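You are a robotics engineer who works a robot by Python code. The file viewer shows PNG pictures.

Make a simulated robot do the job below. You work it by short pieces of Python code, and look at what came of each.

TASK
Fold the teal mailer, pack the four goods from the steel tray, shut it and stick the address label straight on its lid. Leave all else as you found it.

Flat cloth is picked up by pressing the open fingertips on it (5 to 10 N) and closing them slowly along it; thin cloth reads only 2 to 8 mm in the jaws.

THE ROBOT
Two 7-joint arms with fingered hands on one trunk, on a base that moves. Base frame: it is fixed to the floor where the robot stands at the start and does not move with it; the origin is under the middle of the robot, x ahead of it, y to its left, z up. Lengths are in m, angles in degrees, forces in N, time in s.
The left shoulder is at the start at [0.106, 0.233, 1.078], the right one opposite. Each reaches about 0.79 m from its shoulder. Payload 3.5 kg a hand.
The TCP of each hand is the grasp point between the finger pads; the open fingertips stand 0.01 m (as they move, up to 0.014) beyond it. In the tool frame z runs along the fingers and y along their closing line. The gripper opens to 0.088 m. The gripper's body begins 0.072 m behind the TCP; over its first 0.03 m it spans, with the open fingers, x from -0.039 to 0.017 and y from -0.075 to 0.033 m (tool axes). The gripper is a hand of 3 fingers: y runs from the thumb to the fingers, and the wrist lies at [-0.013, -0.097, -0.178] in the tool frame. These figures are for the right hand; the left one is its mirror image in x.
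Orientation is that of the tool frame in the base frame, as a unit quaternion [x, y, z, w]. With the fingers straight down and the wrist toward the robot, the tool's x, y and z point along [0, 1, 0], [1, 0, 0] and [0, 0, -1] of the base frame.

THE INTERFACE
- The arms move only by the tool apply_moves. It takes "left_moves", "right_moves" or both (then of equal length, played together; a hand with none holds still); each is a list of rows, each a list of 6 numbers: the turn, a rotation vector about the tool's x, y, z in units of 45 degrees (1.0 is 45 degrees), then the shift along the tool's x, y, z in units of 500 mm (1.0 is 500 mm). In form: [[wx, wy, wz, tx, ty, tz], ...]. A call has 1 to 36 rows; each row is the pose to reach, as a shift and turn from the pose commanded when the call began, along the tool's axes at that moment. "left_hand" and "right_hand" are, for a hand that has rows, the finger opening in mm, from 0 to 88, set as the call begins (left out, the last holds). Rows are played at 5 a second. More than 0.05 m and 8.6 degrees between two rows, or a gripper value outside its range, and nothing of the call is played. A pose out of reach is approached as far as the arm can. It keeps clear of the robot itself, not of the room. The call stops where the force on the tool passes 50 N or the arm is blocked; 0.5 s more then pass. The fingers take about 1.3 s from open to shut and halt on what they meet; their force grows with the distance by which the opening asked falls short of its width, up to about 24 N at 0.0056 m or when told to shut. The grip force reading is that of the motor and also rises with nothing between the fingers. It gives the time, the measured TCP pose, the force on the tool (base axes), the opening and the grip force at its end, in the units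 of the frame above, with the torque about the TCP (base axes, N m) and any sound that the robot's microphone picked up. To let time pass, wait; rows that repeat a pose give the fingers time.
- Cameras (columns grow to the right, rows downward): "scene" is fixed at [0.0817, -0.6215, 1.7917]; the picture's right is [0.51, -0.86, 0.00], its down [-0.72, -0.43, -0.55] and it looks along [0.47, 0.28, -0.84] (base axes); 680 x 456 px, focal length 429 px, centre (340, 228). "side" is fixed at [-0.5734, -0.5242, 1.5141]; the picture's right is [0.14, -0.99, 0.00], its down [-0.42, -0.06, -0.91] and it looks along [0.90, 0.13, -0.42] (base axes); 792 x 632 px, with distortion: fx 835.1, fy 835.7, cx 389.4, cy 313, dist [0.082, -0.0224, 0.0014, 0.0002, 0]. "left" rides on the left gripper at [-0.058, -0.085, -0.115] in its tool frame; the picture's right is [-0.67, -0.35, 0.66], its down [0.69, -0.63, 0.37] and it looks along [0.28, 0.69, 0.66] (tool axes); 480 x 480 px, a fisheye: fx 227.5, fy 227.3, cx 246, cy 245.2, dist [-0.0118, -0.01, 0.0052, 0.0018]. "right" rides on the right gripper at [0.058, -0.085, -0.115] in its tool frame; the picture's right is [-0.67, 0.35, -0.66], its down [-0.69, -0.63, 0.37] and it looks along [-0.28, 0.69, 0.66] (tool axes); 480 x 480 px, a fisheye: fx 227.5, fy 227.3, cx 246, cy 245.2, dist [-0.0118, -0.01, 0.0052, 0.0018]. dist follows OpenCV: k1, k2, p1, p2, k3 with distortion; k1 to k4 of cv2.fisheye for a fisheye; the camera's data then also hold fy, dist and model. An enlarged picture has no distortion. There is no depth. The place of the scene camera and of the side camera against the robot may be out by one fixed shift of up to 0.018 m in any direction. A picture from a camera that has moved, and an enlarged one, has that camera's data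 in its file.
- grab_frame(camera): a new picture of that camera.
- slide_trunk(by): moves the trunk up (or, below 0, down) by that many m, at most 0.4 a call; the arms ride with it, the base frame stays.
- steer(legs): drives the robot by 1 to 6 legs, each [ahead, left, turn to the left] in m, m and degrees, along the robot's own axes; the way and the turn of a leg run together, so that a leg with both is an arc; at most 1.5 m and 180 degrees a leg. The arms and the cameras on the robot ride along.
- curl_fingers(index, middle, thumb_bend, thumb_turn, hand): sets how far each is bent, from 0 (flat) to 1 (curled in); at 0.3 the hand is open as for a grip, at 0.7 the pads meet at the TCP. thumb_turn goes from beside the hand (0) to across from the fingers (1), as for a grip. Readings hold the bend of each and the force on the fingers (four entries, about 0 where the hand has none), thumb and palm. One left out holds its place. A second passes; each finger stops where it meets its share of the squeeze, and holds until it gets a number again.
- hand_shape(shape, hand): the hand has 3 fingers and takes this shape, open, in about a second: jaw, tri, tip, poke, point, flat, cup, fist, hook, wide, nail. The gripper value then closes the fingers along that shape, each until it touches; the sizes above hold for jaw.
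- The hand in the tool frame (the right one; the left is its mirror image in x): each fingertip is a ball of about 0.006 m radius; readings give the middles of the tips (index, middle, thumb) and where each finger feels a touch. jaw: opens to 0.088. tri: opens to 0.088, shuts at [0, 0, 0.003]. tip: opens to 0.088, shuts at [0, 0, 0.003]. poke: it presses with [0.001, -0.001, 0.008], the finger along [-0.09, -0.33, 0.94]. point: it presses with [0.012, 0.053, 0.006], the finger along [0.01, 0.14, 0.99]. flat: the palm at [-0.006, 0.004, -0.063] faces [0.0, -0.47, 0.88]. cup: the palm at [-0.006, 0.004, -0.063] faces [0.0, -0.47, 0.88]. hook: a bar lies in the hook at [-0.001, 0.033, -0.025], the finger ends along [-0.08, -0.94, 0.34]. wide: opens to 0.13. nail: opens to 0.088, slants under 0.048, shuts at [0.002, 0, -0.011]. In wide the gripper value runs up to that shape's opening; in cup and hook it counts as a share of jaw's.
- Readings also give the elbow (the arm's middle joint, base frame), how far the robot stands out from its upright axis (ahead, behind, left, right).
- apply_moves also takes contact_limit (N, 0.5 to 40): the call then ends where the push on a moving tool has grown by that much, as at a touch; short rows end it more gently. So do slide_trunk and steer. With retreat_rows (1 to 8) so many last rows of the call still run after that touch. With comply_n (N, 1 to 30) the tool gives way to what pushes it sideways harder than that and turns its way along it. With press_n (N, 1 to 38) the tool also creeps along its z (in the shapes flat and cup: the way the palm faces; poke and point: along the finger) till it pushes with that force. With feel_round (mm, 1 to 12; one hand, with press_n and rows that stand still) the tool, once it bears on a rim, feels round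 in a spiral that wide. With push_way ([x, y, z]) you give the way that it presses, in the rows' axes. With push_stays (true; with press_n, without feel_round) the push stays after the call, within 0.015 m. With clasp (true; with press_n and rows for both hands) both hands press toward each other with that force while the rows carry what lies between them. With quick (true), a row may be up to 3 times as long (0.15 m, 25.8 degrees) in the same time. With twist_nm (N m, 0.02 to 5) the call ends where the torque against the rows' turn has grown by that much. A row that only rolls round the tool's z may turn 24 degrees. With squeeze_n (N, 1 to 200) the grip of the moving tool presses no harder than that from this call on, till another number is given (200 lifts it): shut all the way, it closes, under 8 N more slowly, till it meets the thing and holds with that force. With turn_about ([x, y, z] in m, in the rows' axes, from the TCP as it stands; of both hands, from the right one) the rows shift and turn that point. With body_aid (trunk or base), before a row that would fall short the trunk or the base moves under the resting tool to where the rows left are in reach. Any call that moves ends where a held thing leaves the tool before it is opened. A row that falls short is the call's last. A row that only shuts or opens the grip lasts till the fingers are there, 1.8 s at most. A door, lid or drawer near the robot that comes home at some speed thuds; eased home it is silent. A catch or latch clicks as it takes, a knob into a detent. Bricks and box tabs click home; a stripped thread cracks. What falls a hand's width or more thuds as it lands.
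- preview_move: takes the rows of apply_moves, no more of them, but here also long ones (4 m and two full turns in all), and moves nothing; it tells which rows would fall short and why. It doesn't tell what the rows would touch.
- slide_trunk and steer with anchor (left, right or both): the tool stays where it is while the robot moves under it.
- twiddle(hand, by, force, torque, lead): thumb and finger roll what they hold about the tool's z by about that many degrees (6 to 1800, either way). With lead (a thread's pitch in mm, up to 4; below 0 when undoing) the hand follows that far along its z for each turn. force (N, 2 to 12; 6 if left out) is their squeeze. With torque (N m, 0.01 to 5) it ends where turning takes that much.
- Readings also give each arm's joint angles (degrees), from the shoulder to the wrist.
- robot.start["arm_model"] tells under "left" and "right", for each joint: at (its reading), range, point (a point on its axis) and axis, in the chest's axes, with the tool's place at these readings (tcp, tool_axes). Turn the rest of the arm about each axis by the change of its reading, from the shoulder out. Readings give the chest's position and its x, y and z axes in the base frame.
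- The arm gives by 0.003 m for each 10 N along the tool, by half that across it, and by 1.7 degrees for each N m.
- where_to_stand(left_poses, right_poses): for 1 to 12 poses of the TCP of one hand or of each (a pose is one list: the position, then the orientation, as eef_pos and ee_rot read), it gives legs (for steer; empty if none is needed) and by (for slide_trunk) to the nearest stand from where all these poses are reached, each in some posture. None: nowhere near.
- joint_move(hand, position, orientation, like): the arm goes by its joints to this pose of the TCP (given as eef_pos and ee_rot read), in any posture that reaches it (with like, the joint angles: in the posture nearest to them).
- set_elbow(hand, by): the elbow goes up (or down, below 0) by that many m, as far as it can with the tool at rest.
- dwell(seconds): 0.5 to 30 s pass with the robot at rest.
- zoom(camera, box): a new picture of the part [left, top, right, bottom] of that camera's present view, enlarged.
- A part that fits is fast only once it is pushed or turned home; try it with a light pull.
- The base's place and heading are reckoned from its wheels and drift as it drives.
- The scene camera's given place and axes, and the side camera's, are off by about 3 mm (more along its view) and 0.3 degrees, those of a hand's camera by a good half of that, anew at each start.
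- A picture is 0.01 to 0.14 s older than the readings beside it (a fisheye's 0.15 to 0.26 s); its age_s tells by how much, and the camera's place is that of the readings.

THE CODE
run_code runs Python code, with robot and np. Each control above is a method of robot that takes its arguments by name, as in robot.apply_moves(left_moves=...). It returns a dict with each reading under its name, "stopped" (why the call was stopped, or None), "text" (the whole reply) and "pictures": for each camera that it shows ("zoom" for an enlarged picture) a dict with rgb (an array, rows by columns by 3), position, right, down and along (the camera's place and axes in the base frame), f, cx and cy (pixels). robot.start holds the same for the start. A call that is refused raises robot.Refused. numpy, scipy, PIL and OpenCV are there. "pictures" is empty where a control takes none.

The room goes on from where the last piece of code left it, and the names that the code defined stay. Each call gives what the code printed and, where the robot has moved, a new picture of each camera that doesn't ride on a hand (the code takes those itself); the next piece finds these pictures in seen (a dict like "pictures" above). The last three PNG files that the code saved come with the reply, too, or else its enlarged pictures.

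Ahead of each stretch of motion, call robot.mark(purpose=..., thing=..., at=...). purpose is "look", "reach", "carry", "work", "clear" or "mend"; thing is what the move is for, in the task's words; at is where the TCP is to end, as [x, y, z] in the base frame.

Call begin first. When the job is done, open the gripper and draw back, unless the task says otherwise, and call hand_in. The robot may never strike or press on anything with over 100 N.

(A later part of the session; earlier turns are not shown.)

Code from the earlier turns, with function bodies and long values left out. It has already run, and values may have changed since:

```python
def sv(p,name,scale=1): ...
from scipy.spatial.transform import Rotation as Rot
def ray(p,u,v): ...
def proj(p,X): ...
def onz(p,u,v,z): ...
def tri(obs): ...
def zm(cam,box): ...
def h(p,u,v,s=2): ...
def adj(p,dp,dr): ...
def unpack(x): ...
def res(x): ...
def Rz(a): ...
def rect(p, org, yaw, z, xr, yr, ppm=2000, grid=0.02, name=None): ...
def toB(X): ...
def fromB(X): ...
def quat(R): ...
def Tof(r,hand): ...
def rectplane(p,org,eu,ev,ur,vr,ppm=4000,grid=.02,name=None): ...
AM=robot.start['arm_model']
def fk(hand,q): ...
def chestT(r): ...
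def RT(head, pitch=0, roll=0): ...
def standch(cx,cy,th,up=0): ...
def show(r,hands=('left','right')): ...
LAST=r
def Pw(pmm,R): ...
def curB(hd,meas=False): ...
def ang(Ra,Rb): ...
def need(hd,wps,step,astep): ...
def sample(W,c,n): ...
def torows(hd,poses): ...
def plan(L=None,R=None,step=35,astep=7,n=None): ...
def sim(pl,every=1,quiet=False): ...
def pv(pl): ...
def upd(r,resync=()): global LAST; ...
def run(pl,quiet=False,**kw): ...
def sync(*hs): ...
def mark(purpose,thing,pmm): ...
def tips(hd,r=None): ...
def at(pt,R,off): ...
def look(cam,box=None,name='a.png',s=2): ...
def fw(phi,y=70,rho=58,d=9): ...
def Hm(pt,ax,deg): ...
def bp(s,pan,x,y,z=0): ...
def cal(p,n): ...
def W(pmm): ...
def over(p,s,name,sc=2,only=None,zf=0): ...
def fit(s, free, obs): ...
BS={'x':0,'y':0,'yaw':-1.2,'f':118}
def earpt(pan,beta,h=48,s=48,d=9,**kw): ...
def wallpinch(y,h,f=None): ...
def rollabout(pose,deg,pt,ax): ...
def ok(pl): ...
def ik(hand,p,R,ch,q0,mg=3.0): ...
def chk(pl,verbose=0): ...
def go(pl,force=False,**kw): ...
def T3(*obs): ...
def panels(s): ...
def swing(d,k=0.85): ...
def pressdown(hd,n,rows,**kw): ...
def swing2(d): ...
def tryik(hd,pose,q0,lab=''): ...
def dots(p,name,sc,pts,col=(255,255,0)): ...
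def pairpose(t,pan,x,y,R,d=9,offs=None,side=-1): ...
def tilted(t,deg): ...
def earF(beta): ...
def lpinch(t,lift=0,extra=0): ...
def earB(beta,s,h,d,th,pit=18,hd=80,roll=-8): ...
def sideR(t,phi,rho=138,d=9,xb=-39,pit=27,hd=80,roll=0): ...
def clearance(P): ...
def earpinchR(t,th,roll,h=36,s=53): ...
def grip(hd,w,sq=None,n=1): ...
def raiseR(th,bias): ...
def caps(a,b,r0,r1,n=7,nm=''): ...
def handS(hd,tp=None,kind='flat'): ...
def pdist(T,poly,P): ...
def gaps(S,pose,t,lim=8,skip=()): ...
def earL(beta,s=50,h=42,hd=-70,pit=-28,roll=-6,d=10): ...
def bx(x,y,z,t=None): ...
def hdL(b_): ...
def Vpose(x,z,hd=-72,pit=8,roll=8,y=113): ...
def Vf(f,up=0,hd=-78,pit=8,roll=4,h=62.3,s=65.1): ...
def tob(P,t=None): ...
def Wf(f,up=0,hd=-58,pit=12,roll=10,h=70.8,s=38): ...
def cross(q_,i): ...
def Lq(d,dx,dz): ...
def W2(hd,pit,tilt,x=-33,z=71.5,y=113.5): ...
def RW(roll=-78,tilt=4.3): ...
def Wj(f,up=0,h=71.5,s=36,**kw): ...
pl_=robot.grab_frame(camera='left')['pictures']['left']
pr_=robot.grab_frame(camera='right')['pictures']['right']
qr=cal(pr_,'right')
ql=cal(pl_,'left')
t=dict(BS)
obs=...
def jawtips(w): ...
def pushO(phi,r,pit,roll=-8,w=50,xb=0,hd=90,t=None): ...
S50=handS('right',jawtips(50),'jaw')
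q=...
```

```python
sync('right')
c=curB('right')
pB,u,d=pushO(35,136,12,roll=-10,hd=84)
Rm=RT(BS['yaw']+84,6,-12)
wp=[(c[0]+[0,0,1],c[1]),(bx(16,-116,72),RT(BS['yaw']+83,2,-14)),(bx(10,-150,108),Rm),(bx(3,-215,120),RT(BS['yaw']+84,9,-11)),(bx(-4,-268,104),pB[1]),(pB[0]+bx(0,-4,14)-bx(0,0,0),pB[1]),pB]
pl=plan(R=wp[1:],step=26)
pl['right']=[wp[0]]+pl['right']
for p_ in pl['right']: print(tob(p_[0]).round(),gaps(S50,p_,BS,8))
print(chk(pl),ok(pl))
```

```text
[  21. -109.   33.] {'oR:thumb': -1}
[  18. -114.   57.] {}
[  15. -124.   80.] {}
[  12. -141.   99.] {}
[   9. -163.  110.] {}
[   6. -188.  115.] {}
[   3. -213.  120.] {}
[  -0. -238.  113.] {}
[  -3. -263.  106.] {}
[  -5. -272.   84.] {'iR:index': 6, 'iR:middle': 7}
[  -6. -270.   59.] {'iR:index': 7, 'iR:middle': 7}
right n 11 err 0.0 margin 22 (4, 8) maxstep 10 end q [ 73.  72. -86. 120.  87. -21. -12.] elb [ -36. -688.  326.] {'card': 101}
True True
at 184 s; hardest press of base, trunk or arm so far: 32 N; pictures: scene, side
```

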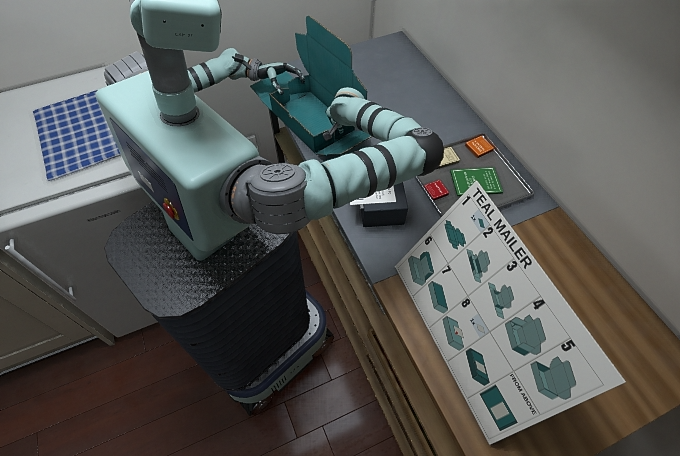

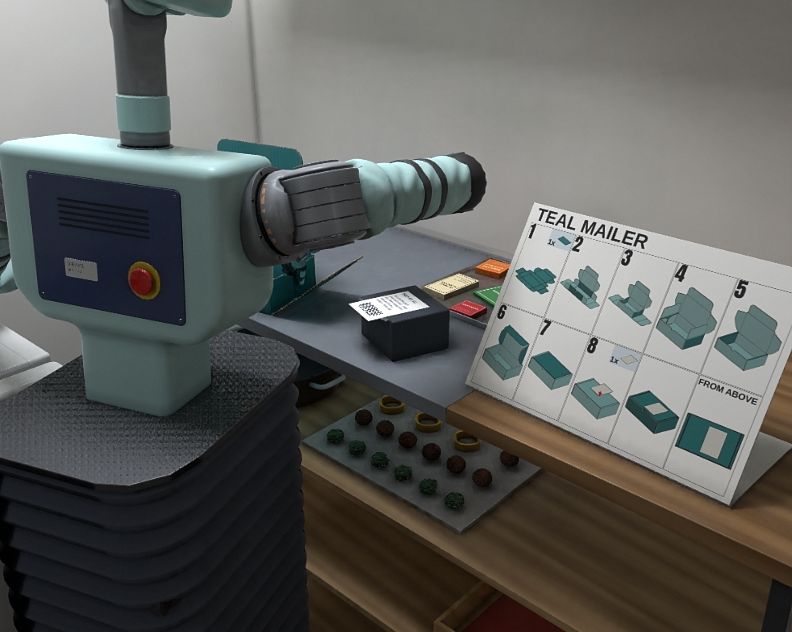

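```python
def pushE(phi,ov,pit,roll=-10,hd=84,w=50,xb=0,gap=0,t=None):
    u=dict(t or BS,oR=phi);R=RT(u['yaw']+hd,pit,roll);tp=jawtips(w)
    E=bp(u,'iR',xb,-260,-3)
    return at(E+R@np.array([0,-(9+gap),ov]),R,tp[:2].mean(0)),u
pB,u=pushE(38.6,15,12,gap=6)
print(tob(pB[0]),gaps(S50,pB,BS,12))
wp=[(bx(16,-116,72),RT(BS['yaw']+83,2,-14)),(bx(10,-150,108),Rm),(bx(3,-215,120),RT(BS['yaw']+84,9,-11)),(bx(-4,-270,108),pB[1]),pB]
pl=plan(R=wp,step=26);pl['right']=[(c[0]+[0,0,1],c[1])]+pl['right']
for p_ in pl['right'][-4:]: print(tob(p_[0]).round(),gaps(S50,p_,BS,8))
mark('reach','right side wall of the mailer',pB[0])
r=go(pl,right_hand=50)
print(r['left_finger forces'],r['left_force'],r['right_fingertips'])
p=look('scene',[270,20,420,170],'s.png',2);over(p,BS,'s.png',2)
qr=look('right',None,'r.png');over(qr,BS,'r.png',2)
```

```text
[  -4.5194 -271.7959   69.9785] {'iR:index': 6, 'iR:middle': 8}
[   1. -234.  116.] {}
[  -2. -258.  111.] {}
[  -4. -271.   95.] {'iR:index': 6}
[  -5. -272.   70.] {'iR:index': 6, 'iR:middle': 8}
right n 11 err 0.0 margin 22 (4, 8) maxstep 10 end q [ 74.  73. -86. 121.  90. -21. -14.] elb [ -37. -690.  334.] {'card': 104}
t 185.7 stopped: stopped in row 6 (left hand): the held thing left the tool; the commanded pose is now the measured one
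  right B mm [   1.4 -164.5   97.7] F [-0.2  0.1  0.1] w 48.1 g 0.1 elb [  11. -560.  339.] q [ 88.  49. -85. 112.  75. -41.  23.]
   right joints allow a turn about the tool's z of: [100.0, -250.0] | hardest press of base, trunk or arm so far: 32 N | stops so far: 1 | stopped in row 6 (left hand): the held thing left the tool; the commanded pose is now the measured one
[0.0, 0.2, 0.0, 0.0, 11.0, 0.0] [2.9, -1.5, 11.4] [[0.0048, 0.031, 0.0023], [-0.0086, 0.0308, 0.0035], [-0.0001, -0.0313, 0.0019]]
at 186 s; hardest press of base, trunk or arm so far: 32 N; pictures: scene, side, s.png, r.png
```

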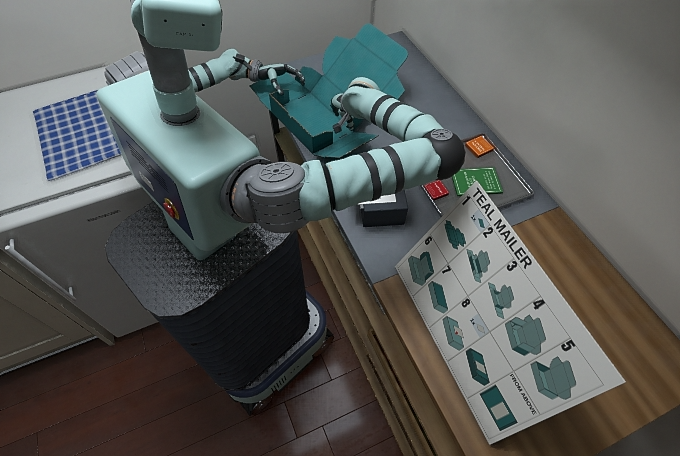

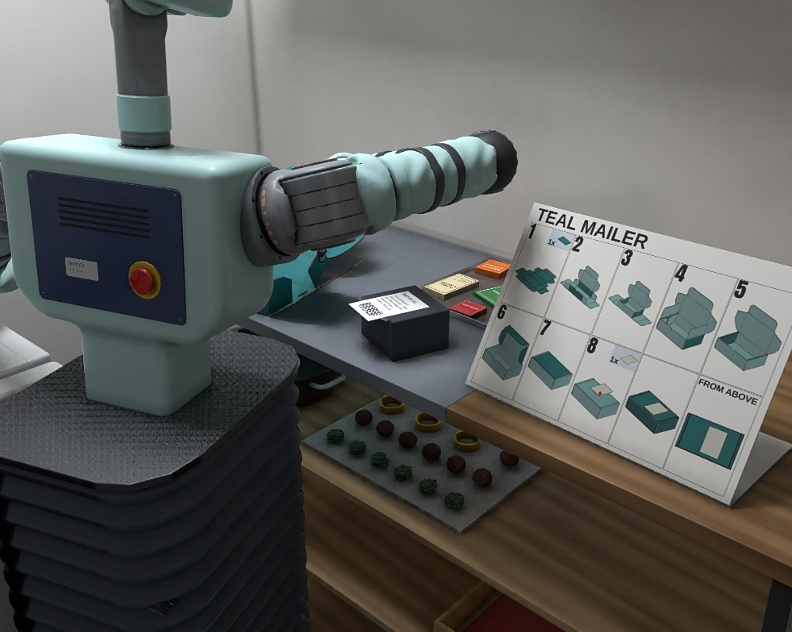

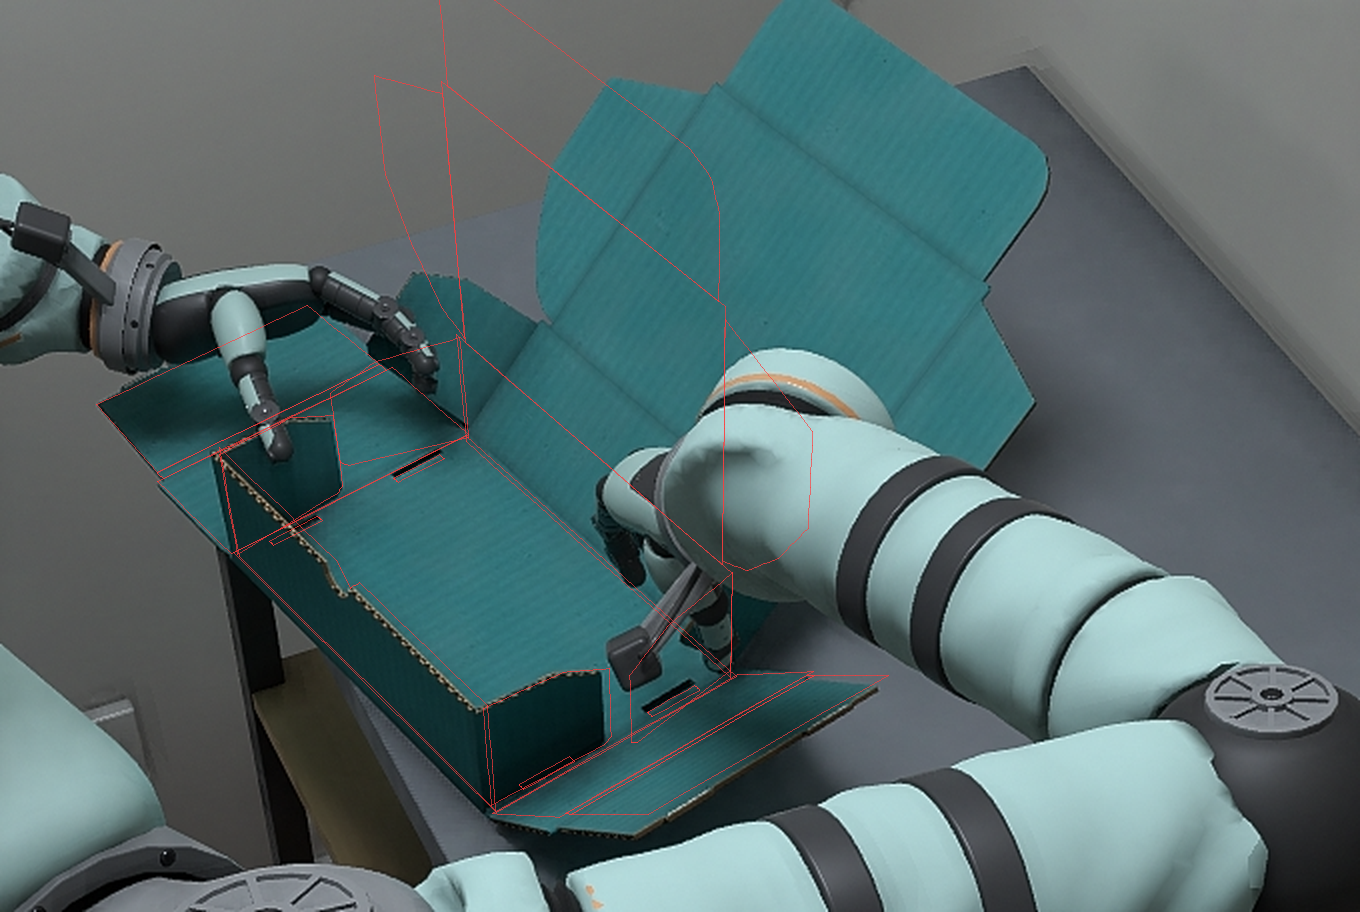

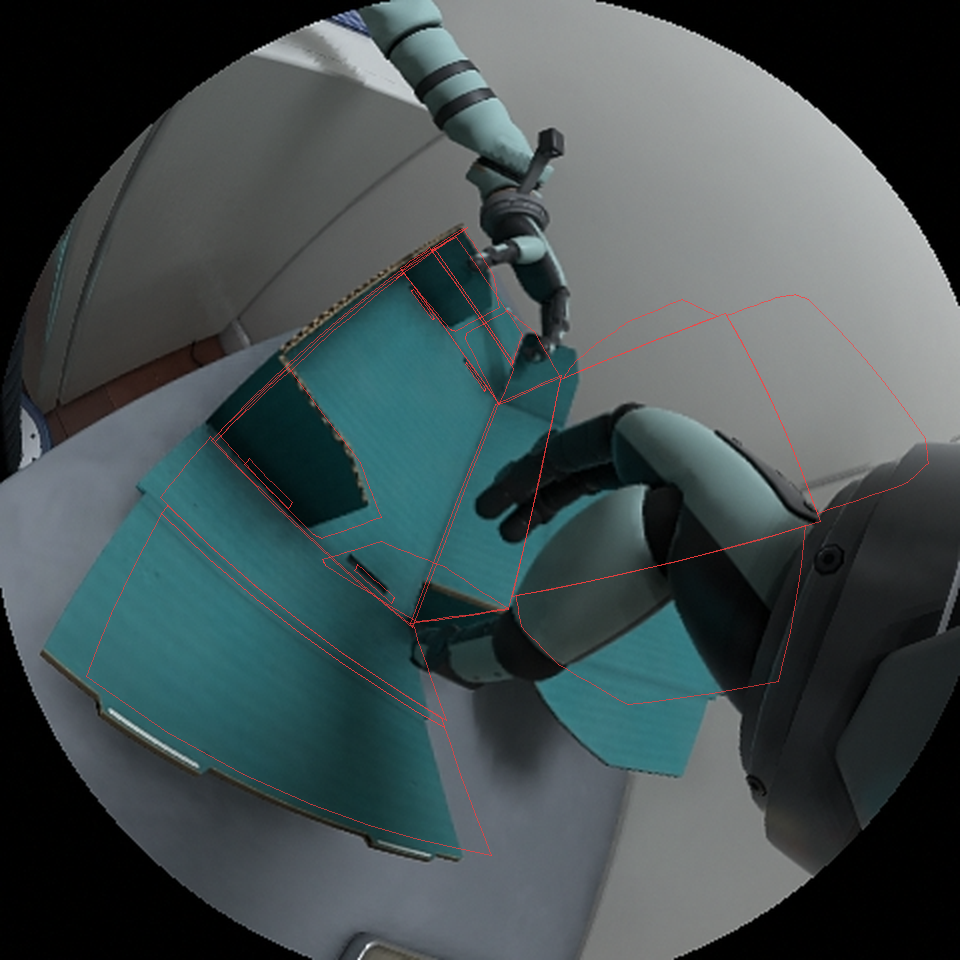

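```python
print(LAST['text'])
ql=look('left',None,'l.png');qr=look('right',None,'r.png')
ps=look('scene',[270,20,420,170],'s.png',2)
```

```text
time: 185.7
left_eef_pos: [0.9297, 0.0576, 0.9179]
left_ee_rot: [0.656, 0.428, -0.495, 0.375]
left_force: [2.9, -1.5, 11.4]
left_still pressing with: 15
left_ft_torque: [0.31, 0.35, -0.02]
left_gripper_width: 0.0643
left_grip_force: 5.3
left_shape: fingers
left_bend: [0.4, 0.4, 0.38, 0.97]
left_finger forces: [0.0, 0.2, 0.0, 0.0, 11.0, 0.0]
left_fingertips: [[-0.0055, 0.0388, 0.0028], [0.0086, 0.0387, 0.0033], [-0.003, -0.0401, 0.0018]]
left_touch: [-, -, [0.0029, -0.0439, -0.0148]]
left_joint angles: [11.3, 47.0, -7.4, 90.2, 142.4, -57.4, 9.9]
left_elbow: [0.625, 0.3521, 0.9663]
right_eef_pos: [0.8581, -0.1711, 0.9482]
right_ee_rot: [0.238, 0.964, 0.016, 0.117]
right_force: [-0.1, 0.2, 0.1]
right_ft_torque: [-0.01, 0.0, -0.03]
right_gripper_width: 0.0481
right_grip_force: 0.1
right_shape: jaw
right_bend: [0.48, 0.47, 0.5, 1.0]
right_finger forces: [0.0, 0.0, 0.0, 0.0, 0.0, 0.1]
right_fingertips: [[0.0048, 0.031, 0.0023], [-0.0086, 0.0308, 0.0035], [-0.0001, -0.0313, 0.0019]]
right_joint angles: [87.8, 48.8, -85.4, 111.6, 75.2, -41.3, 23.2]
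right_elbow: [0.6405, -0.5013, 1.1895]
right joints allow a turn about the tool's z of: [100.0, -250.0]
trunk travel left (down, up): [-0.251, 0.204]
robot x, y, heading: [0.4111, -0.06, -15.2]
stands out: [0.537, 0.258, 0.526, 0.429]
chest position: [0.4161, -0.0603, 1.1751]
chest axes: [[0.9594, -0.2583, -0.1133], [0.2599, 0.9656, -0.0011], [0.1097, -0.0284, 0.9936]]
hardest press of base, trunk or arm so far: 32 N
stops so far: 1
stopped in row 6 (left hand): the held thing left the tool; the commanded pose is now the measured one
at 186 s; hardest press of base, trunk or arm so far: 32 N; pictures: l.png, r.png, s.png
```

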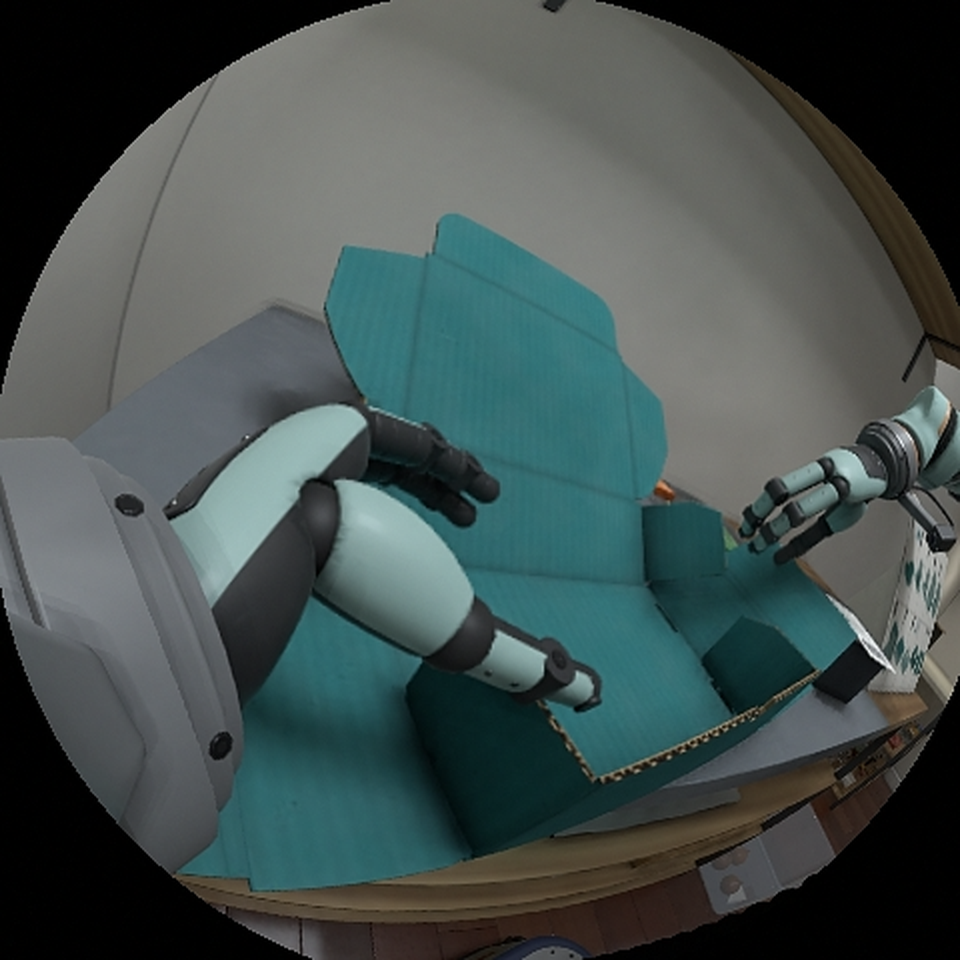

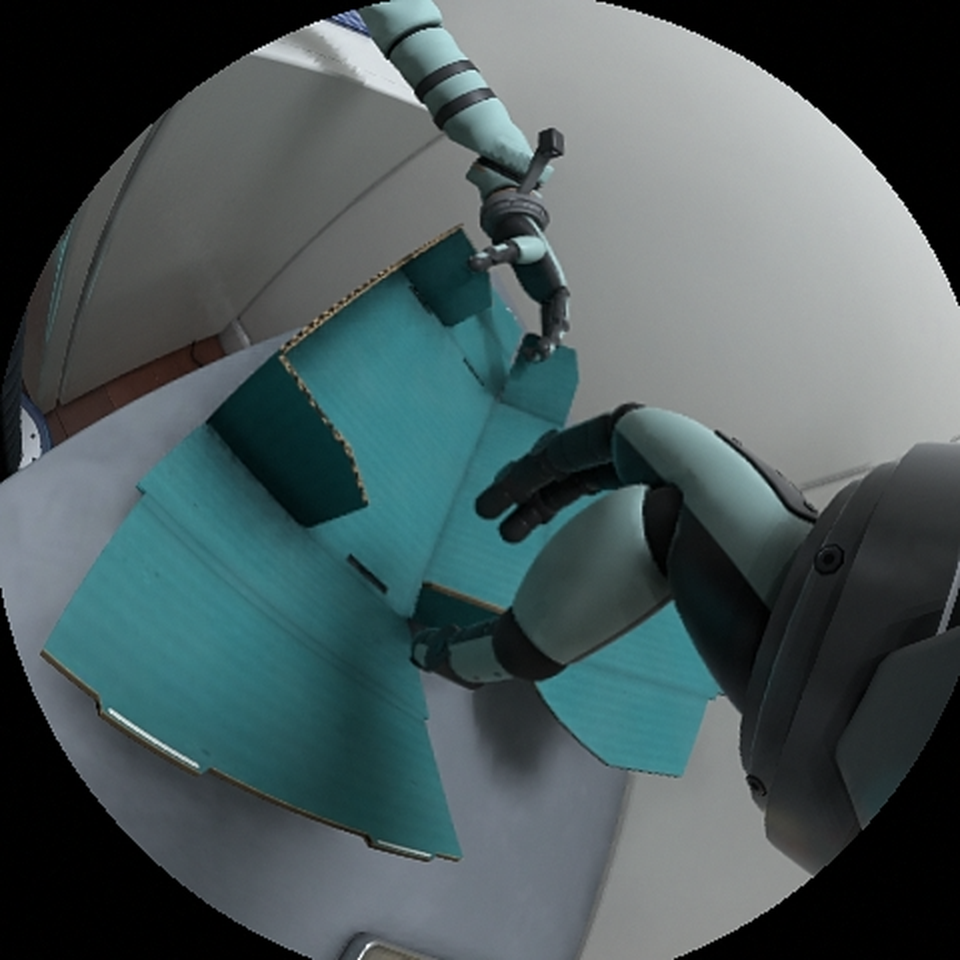

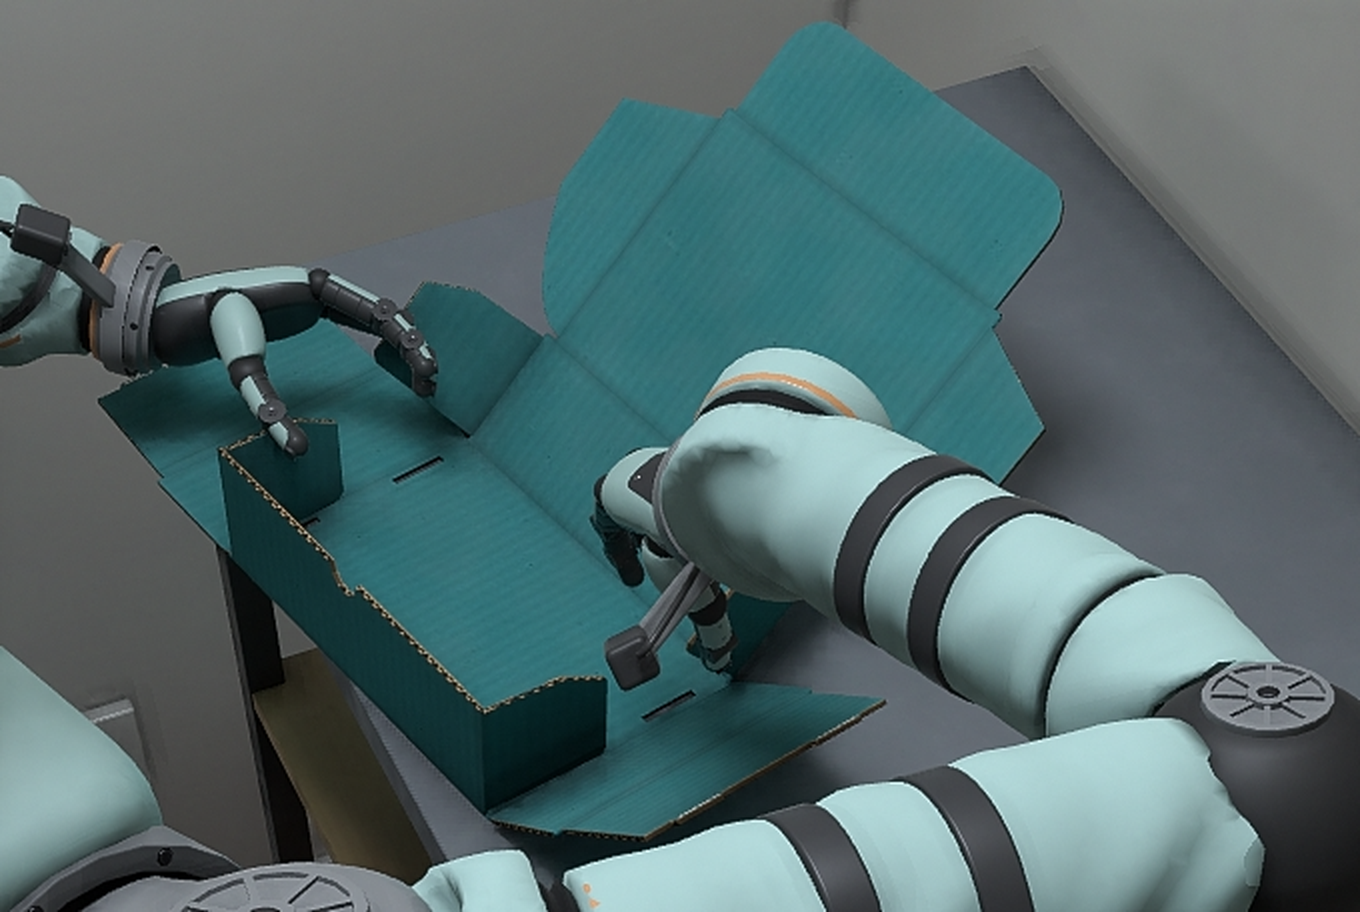

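```python
t=dict(BS,b=40,ebL=60,ebR=75)
obs=[(qr,2,'oR',-76,-186.5,0,136,487),(qr,2,'iR',68.5,-260,0,460,855),(qr,2,'iR',-69,-260,0,43,650),(qr,2,'f',-144.5,-113,-1.5,281,352),(qr,2,'f',-144.5,113,-1.5,463,227),(qr,2,'b',75.5,113,0,501,399),
     (ql,2,'b',75.5,-111.5,0,646,582),(ql,2,'f',-144.5,113,-1.5,595,779),(ql,2,'f',-144.5,-113,-1.5,815,674),(ql,2,'lid',288.5,105.5,0,428,256),(ql,2,'oL',-76,186.5,0,251,890),
     (ps,2,'lid',288.5,105.5,0,729,108),(ps,2,'lid',288.5,-105.5,0,1001,316),(ps,2,'ebL',138,158,0,469,286),(ps,2,'ebL',125,184,0,423,283),(ps,2,'ebL',80,184,0,375,350),(ps,2,'b',142.5,113,0,545,335),
     (qr,2,'ebR',80,-184,0,425,583),(ql,2,'ebR',125,-184,0,721,514),(ql,2,'ebR',80,-184,0,725,573),(qr,2,'efR',-126,-184,0,366,502),(qr,2,'efR',-81,-184,0,312,525),(ps,2,'efL',-126,184,0,337,422)]
fit(t,['x','y','yaw','oR','b','f','ebL','ebR','efR','efL','lid'],obs)
over(ps,t,'s.png',2);over(qr,t,'r.png',2)
p,R=curB('left',True);print(tob(p+R@np.array(LAST['left_touch'][2])*1000,t).round(1))
```

```text
{'x': -49.5, 'y': -33.6, 'yaw': 12.4, 'oR': 36.4, 'b': 38.9, 'f': 90.9, 'ebL': 55.8, 'ebR': 78.5, 'efR': 90.4, 'efL': 87.4, 'lid': 1.0} res [2.3 3.3 0.7 0.9 3.1 6.3 9.1 2.2 5.2 3.6 2.  2.3 2.8 4.1 1.9 3.  0.8 1.8 4.  2.3 3.2 1.  0.3]
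[-43.6 113.7  65. ]
at 186 s; hardest press of base, trunk or arm so far: 32 N; pictures: s.png, r.png
```

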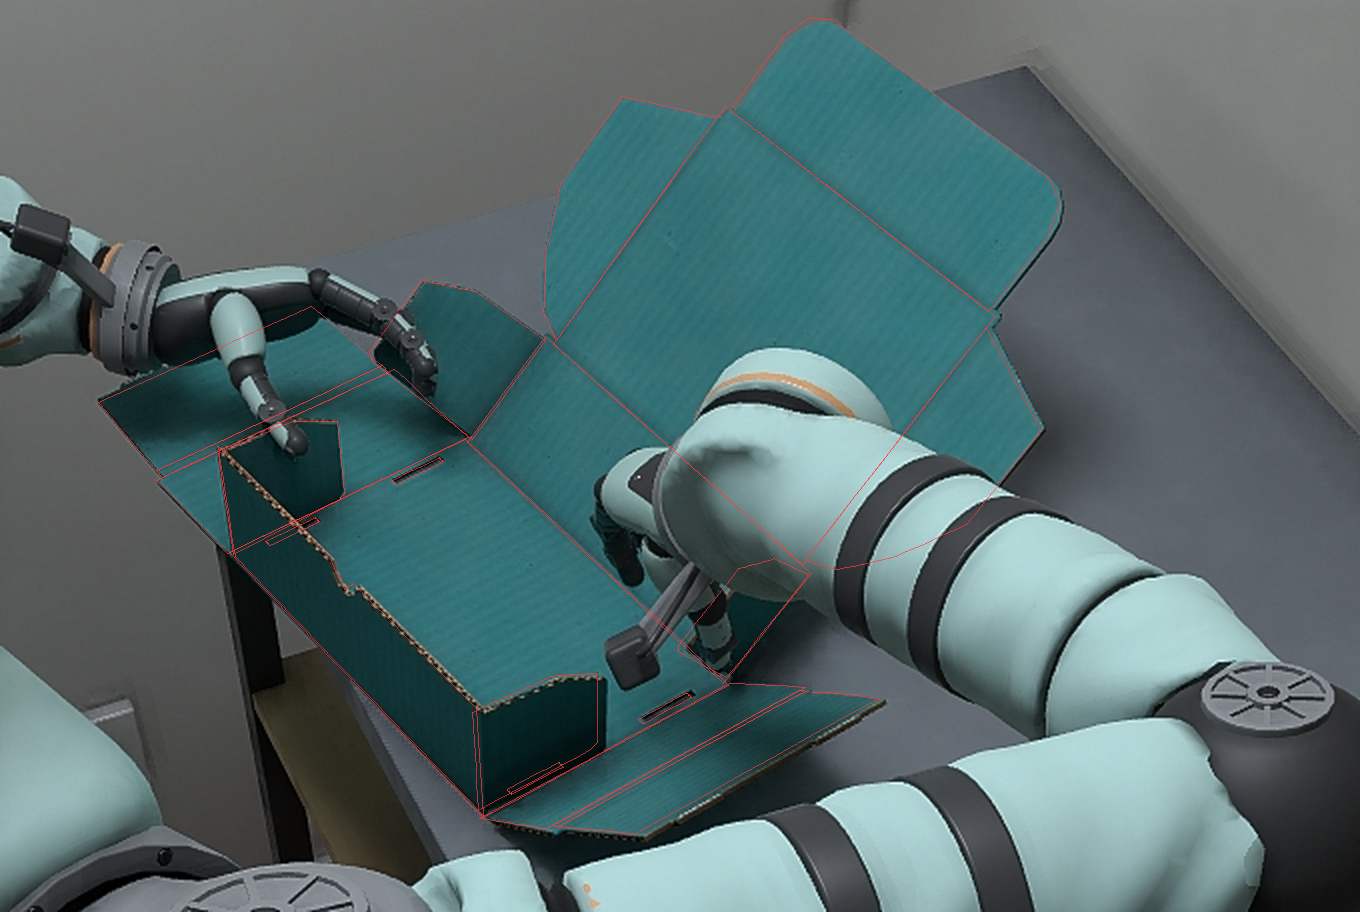

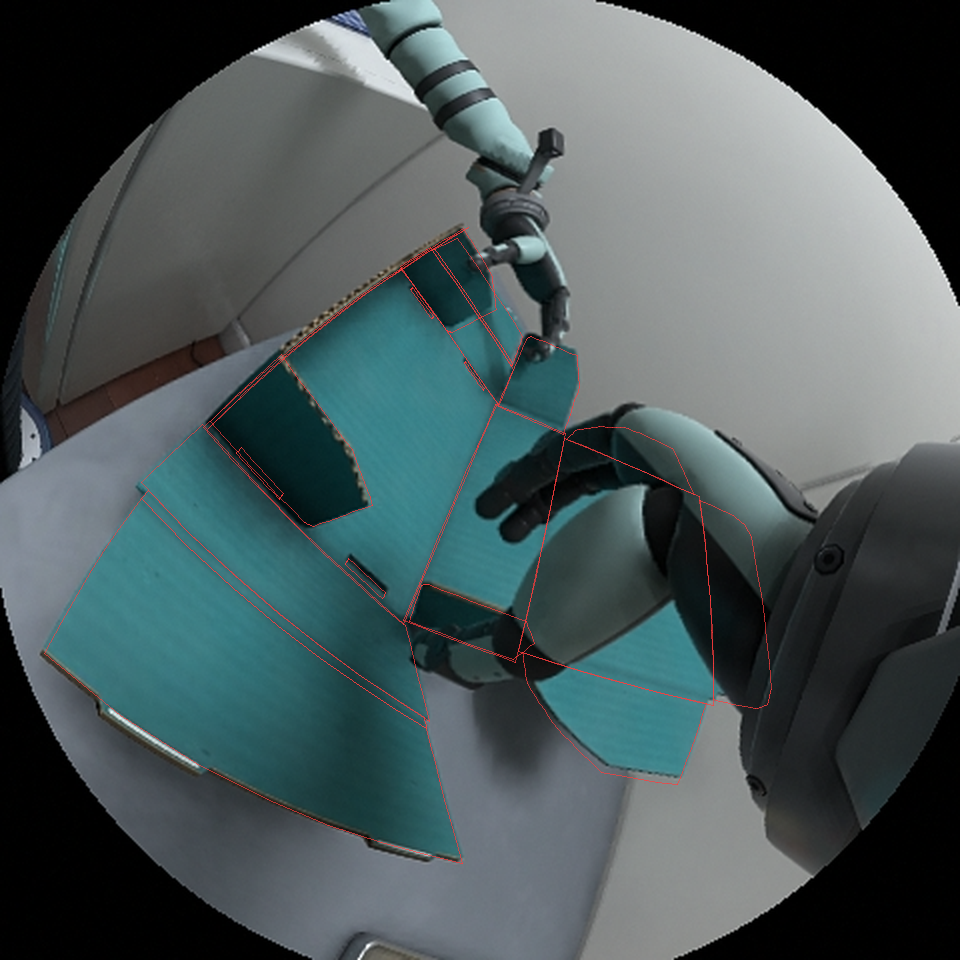

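```python
BS.update(x=-48.5,y=-33.3,yaw=12.6,oR=36.4,b=39,f=90.7,ebL=56,ebR=78.5,efR=90,efL=87.4,lid=0.5)
B2=dict(BS,x=-15,y=-33,yaw=13)
ch=chestT(LAST)
q=LAST['right_joint angles']
for t_,nm in((BS,'now'),(B2,'shifted')):
  for y,pit,roll in[(25,0,0),(25,0,15),(25,-10,20),(-25,0,15),(25,10,20)]:
    q0=tryik('right',(bx(-74.5,y,45,t_),RT(t_['yaw'],pit,roll)),[80,20,-70,90,10,-40,60],'%s %d %d %d'%(nm,y,pit,roll))
def Yb(t): return Rz(np.radians(t['yaw']))@np.array([0,1.,0])
def RH(t,beta,k=0.6,roll=-81,tilt=0,yaw=0):
    return Rot.from_rotvec(Yb(t)*np.radians(k*(90-beta)-tilt)).as_matrix()@RT(t['yaw']+yaw,0,roll)
MH=np.array([9,59,2.])
def hook(t,beta,y=98,n=0,h=58,**kw):
    u=dict(t,b=beta);return at(bp(u,'b',74+h,y,-9-n),RH(t,beta,**kw),MH),u
for roll in(-77,-81,-85):
    q=LAST['left_joint angles'];print('roll',roll)
    for beta,y,n in[(39,160,-45),(39,130,4),(39,98,4),(55,98,0),(75,98,0),(90,98,0)]:
        q=tryik('left',hook(B2,beta,y,n,roll=roll)[0],q,'%d %d'%(beta,y))
```

```text
now 25 0 0 err 0 0 [  54.  -19.  -53.   79.   44. -137.  126.] elb [-181. -329.  133.] wr [-218.  -59.  223.] d 490 {'disp': 123}
now 25 0 15 err 0 0 [  41.  -17.  -50.   91.   26. -120.  115.] elb [-205. -364.   92.] wr [-208. -103.  213.] d 453 {'table': 125, 'disp': 120}
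now 25 -10 20 err 0 0 [  41.  -16.  -45.   91.   36. -120.  116.] elb [-198. -367.   93.] wr [-176. -111.  222.] d 451 {'table': 121, 'disp': 112}
now -25 0 15 err 0 0 [  35.  -11.  -50.  103.   29. -125.  113.] elb [-206. -400.   69.] wr [-198. -152.  213.] d 411 {'table': 110, 'disp': 108}
now 25 10 20 err 0 0 [  33.  -15.  -55.   95.    8. -107.  109.] elb [-226. -385.   71.] wr [-231. -123.  188.] d 438 {'table': 127}
shifted 25 0 0 err 0 0 [  53.  -19.  -47.   77.   35. -130.  115.] elb [-183. -331.  130.] wr [-185.  -60.  223.] d 496 {'disp': 121}
shifted 25 0 15 err 0 0 [  45.  -14.  -47.   89.   29. -116.  112.] elb [-182. -368.   99.] wr [-174. -104.  213.] d 460 {'table': 117, 'disp': 99}
shifted 25 -10 20 err 0 0 [  47.  -11.  -44.   89.   41. -116.  115.] elb [-165. -373.  105.] wr [-142. -111.  222.] d 460 {'table': 114, 'disp': 83}
shifted -25 0 15 err 0 0 [  40.   -6.  -47.  101.   33. -122.  112.] elb [-173. -407.   80.] wr [-163. -153.  213.] d 419 {'table': 95, 'disp': 74}
shifted 25 10 20 err 0 0 [  38.  -12.  -52.   94.   12. -104.  107.] elb [-201. -389.   77.] wr [-197. -124.  188.] d 443 {'table': 111, 'disp': 106}
roll -77
39 160 err 0 0 [ 42.  56. -26.  63. 147. -80.  52.] elb [-374.  180.  202.] wr [-110.  290.  178.] d 532 {}
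39 130 err 0 0 [ 47.  48. -29.  52. 143. -79.  47.] elb [-334.  155.  186.] wr [-73. 268. 140.] d 552 {}
39 98 err 0 0 [ 45.  47. -30.  59. 139. -72.  49.] elb [-338.  153.  179.] wr [-66. 236. 140.] d 539 {}
55 98 err 0 0 [ 38.  48. -24.  69. 137. -66.  41.] elb [-372.  157.  162.] wr [-95. 230. 135.] d 517 {}
75 98 err 0 0 [ 29.  46. -16.  76. 137. -62.  28.] elb [-404.  147.  136.] wr [-127.  222.  116.] d 499 {'fridge': 117, 'table': 116}
90 98 err 0 0 [ 23.  42.  -9.  78. 136. -64.  18.] elb [-422.  129.  111.] wr [-149.  217.   96.] d 491 {'fridge': 89, 'table': 100}
roll -81
39 160 err 0 0 [ 40.  56. -25.  63. 148. -78.  51.] elb [-380.  179.  195.] wr [-117.  291.  167.] d 531 {}
39 130 err 0 0 [ 45.  47. -28.  52. 145. -77.  46.] elb [-338.  154.  180.] wr [-80. 268. 129.] d 552 {'table': 129}
39 98 err 0 0 [ 43.  47. -29.  60. 141. -71.  49.] elb [-344.  152.  173.] wr [-73. 237. 129.] d 538 {'table': 129}
55 98 err 0 0 [ 36.  47. -23.  68. 140. -66.  40.] elb [-375.  153.  156.] wr [-100.  231.  123.] d 519 {'table': 123}
75 98 err 0 0 [ 28.  45. -15.  74. 140. -63.  27.] elb [-404.  142.  130.] wr [-130.  224.  104.] d 504 {'fridge': 111, 'table': 104}
90 98 err 0 0 [ 23.  41. -10.  76. 142. -64.  16.] elb [-420.  127.  109.] wr [-150.  219.   84.] d 498 {'fridge': 87, 'table': 88}
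roll -85
39 160 err 0 0 [ 38.  55. -24.  63. 150. -76.  51.] elb [-385.  177.  189.] wr [-123.  290.  157.] d 530 {}
39 130 err 0 0 [ 43.  47. -26.  53. 147. -76.  46.] elb [-343.  152.  173.] wr [-86. 268. 119.] d 552 {'table': 118}
39 98 err 0 0 [ 42.  46. -28.  60. 143. -69.  48.] elb [-349.  150.  166.] wr [-79. 237. 119.] d 538 {'table': 118}
55 98 err 0 0 [ 35.  46. -22.  67. 142. -65.  39.] elb [-377.  149.  149.] wr [-105.  231.  112.] d 520 {'table': 111}
75 98 err 0 0 [ 28.  43. -14.  72. 143. -64.  26.] elb [-403.  136.  123.] wr [-132.  225.   92.] d 508 {'fridge': 105, 'table': 92}
90 98 err 0 0 [ 23.  39.  -9.  74. 145. -66.  15.] elb [-417.  120.  104.] wr [-150.  221.   71.] d 505 {'fridge': 83, 'table': 77}
at 186 s; hardest press of base, trunk or arm so far: 32 N; pictures: none, as the robot has not moved
```

```python
print(AM['right']['range'],AM['left']['range'])
sync('right')
for y,z,pit,roll,hd in[(22,48,0,20,0),(22,50,0,35,0),(22,52,0,50,0),(22,50,-10,35,0),(-22,50,0,35,0),(22,48,0,0,180),(22,48,-15,-20,180)]:
    R=RT(BS['yaw']+hd,pit,roll);P=bx(-74.5,y,z)
    pl=plan(R=[(P-R[:,2]*55,R),(P,R)])
    print(y,pit,roll,hd);chk(pl)
```

```text
[[-66.0, 170.0], [-23.0, 147.0], [-147.0, 147.0], [2.0, 144.0], [-164.0, 164.0], [-164.0, 164.0], [-172.0, 172.0]] [[-66.0, 170.0], [-23.0, 147.0], [-147.0, 147.0], [2.0, 144.0], [-164.0, 164.0], [-164.0, 164.0], [-172.0, 172.0]]
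22 0 20 0
right n 15 err 0.0 margin 19 (7, 13) maxstep 12 end q [  72.    3.  -75.   96.   58. -111.  151.] elb [ -70. -374.  198.] {'disp': 121, 'card': 110}
22 0 35 0
right n 15 err 0.0 margin 26 (7, 13) maxstep 11 end q [ 59.   7. -70. 103.  38. -99. 146.] elb [ -84. -419.  142.] {'disp': 65, 'card': 98}
22 0 50 0
right n 16 err 0.0 margin 25 (4, 11) maxstep 10 end q [ 41.   7. -63. 107.  17. -80. 133.] elb [-137. -462.   79.] {'table': 79, 'disp': 34, 'card': 80}
22 -10 35 0
right n 16 err 0.0 margin 21 (7, 14) maxstep 11 end q [ 67.  10. -72. 102.  51. -93. 150.] elb [ -57. -416.  179.] {'disp': 102, 'card': 106}
-22 0 35 0
right n 15 err 0.0 margin 21 (4, 10) maxstep 11 end q [  55.   14.  -69.  113.   38. -101.  145.] elb [ -76. -461.  131.] {'disp': 55, 'card': 88}
22 0 0 180
right n 16 err 5.6 margin 3 (5, 13) maxstep 18 end q [  96.  -20.  -78.   13.  161. -121.  -81.] elb [-157. -261.  283.] {'card': 121}
22 -15 -20 180
right n 16 err 0.0 margin 28 (2, 15) maxstep 12 end q [ 89.   5. -78.  67. 131. -82. -86.] elb [ -53. -349.  280.] {'card': 121}
at 186 s; hardest press of base, trunk or arm so far: 32 N; pictures: none, as the robot has not moved
```

```python
RF=RT(BS['yaw'],-7,24);PF=bp(BS,'f',-74.5-46,24,-1.5)
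pl=plan(R=[(bx(-12,-105,112),RT(BS['yaw']+55,2,0)),(PF-RF[:,2]*58,RF),(PF,RF)],step=30,astep=8)
for p_ in pl['right']:
    g=gaps(S50,p_,BS,10)
    if g: print(tob(p_[0]).round(),g)
mark('mend','front wall of the mailer',PF)
r=go(pl)
print(r['left_finger forces'],r['right_finger forces'])
qr=look('right',None,'r.png');over(qr,BS,'r.png',2)
ps=look('scene',[270,20,420,170],'s.png',2)
```

```text
right n 14 err 0.0 margin 18 (7, 11) maxstep 13 end q [ 78.   8. -78.  96.  63. -99. 152.] elb [ -51. -380.  226.] {'card': 118}
t 190.3 stopped: None
  right B mm [-127.6  -25.2   46.4] F [ 0.5  0.3 -0.3] w 48.6 g 0.0 elb [ -41. -371.  265.] q [ 86.   8. -84.  97.  66. -94. 158.]
   right joints allow a turn about the tool's z of: [20.0, -200.0] | hardest press of base, trunk or arm so far: 32 N | stops so far: 1
[0.0, 0.0, 0.0, 0.1, 14.2, 0.0] [0.0, 0.1, 0.0, 0.0, 0.0, 0.0]
at 190 s; hardest press of base, trunk or arm so far: 32 N; pictures: scene, side, r.png, s.png
```

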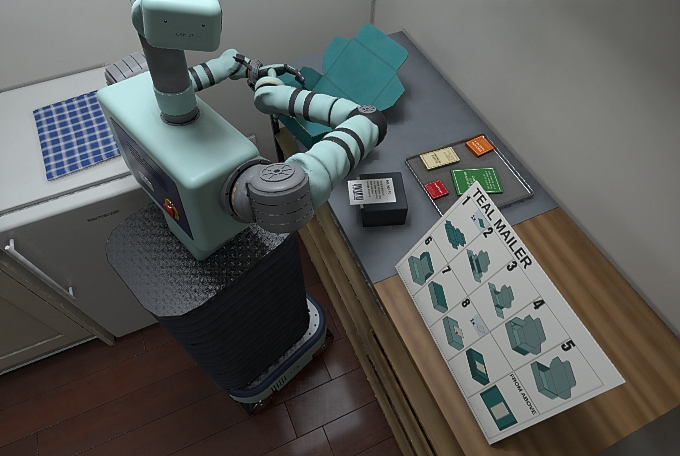

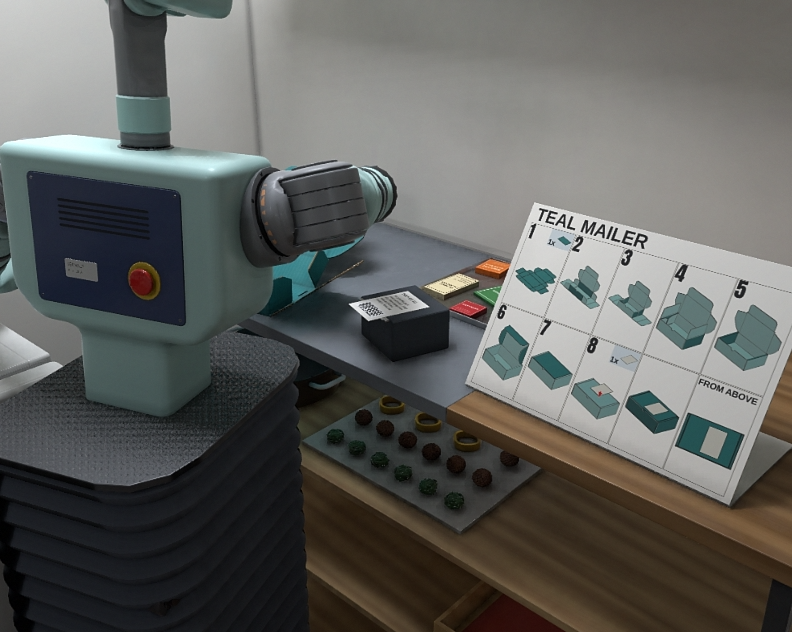

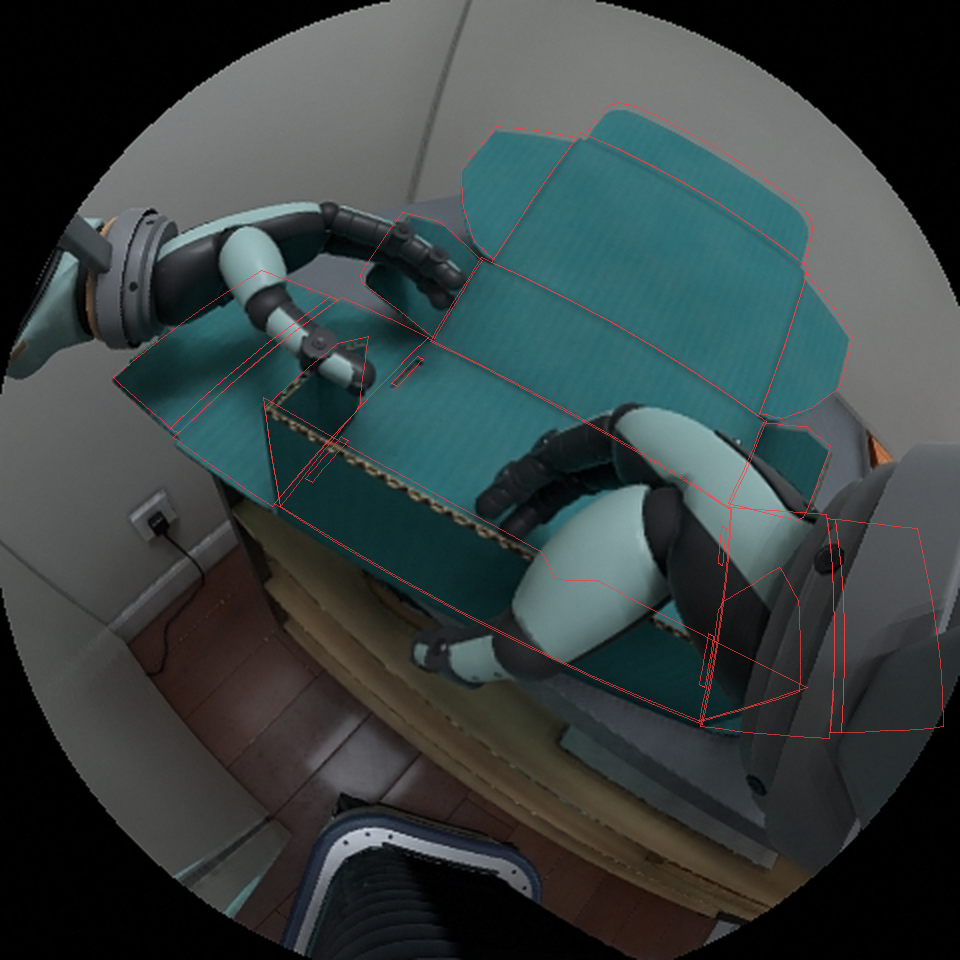

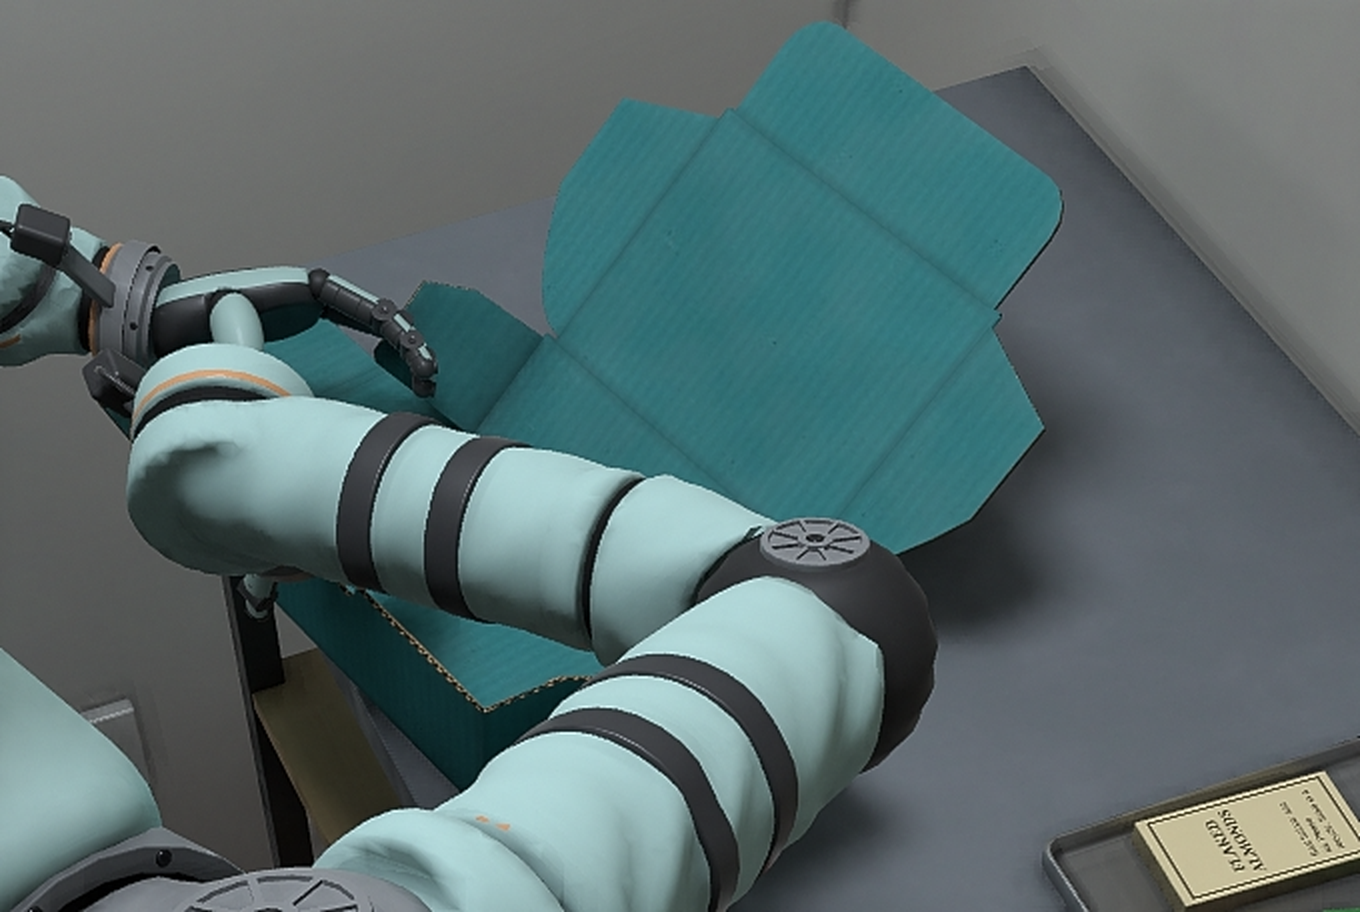

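```python
r=grip('right',0,24)
sync('left')
cl=curB('left');cr=curB('right')
B2=dict(BS,x=BS['x']-1+34,y=BS['y'],f=90)
preH=hook(B2,39,172,-62)[0]
SL=handS('left',None,'jaw')
plL=plan(L=[(cl[0]+[0,0,24],cl[1]),(cl[0]+[5,22,42],cl[1]),preH],step=24)['left']
n=len(plL);print(n)
fr=np.clip((np.arange(n)+1-2)/(n-2),0,1)
plR=[(cr[0]+[34*f,0,0],cr[1]) for f in fr]
for p_,f in zip(plL,fr): print(tob(p_[0]).round(),gaps(SL,p_,dict(BS,x=BS['x']+34*f),10))
pl={'left':plL,'right':plR}
print(chk(pl),ok(pl))
```

```text
t 192.8 right w 0.0 [13.8, 3.6, 0.0, 0.0, 16.4, 0.1] None
8
[  0. 100.  88.] {}
[  7. 113. 102.] {}
[ 16. 124. 109.] {}
[ 27. 133. 111.] {}
[ 38. 141. 113.] {}
[ 49. 149. 115.] {}
[ 60. 157. 117.] {}
[ 71. 165. 118.] {}
left n 8 err 0.0 margin 11 (5, 7) maxstep 7 end q [ 40.  59. -27.  64. 153. -79.  51.] elb [-390.  186.  207.] {'fridge': 99}
right n 8 err 0.0 margin 16 (7, 0) maxstep 2 end q [ 85.  12. -83.  93.  65. -87. 150.] elb [ -36. -384.  265.] {}
True True
at 193 s; hardest press of base, trunk or arm so far: 32 N; pictures: scene, side
```

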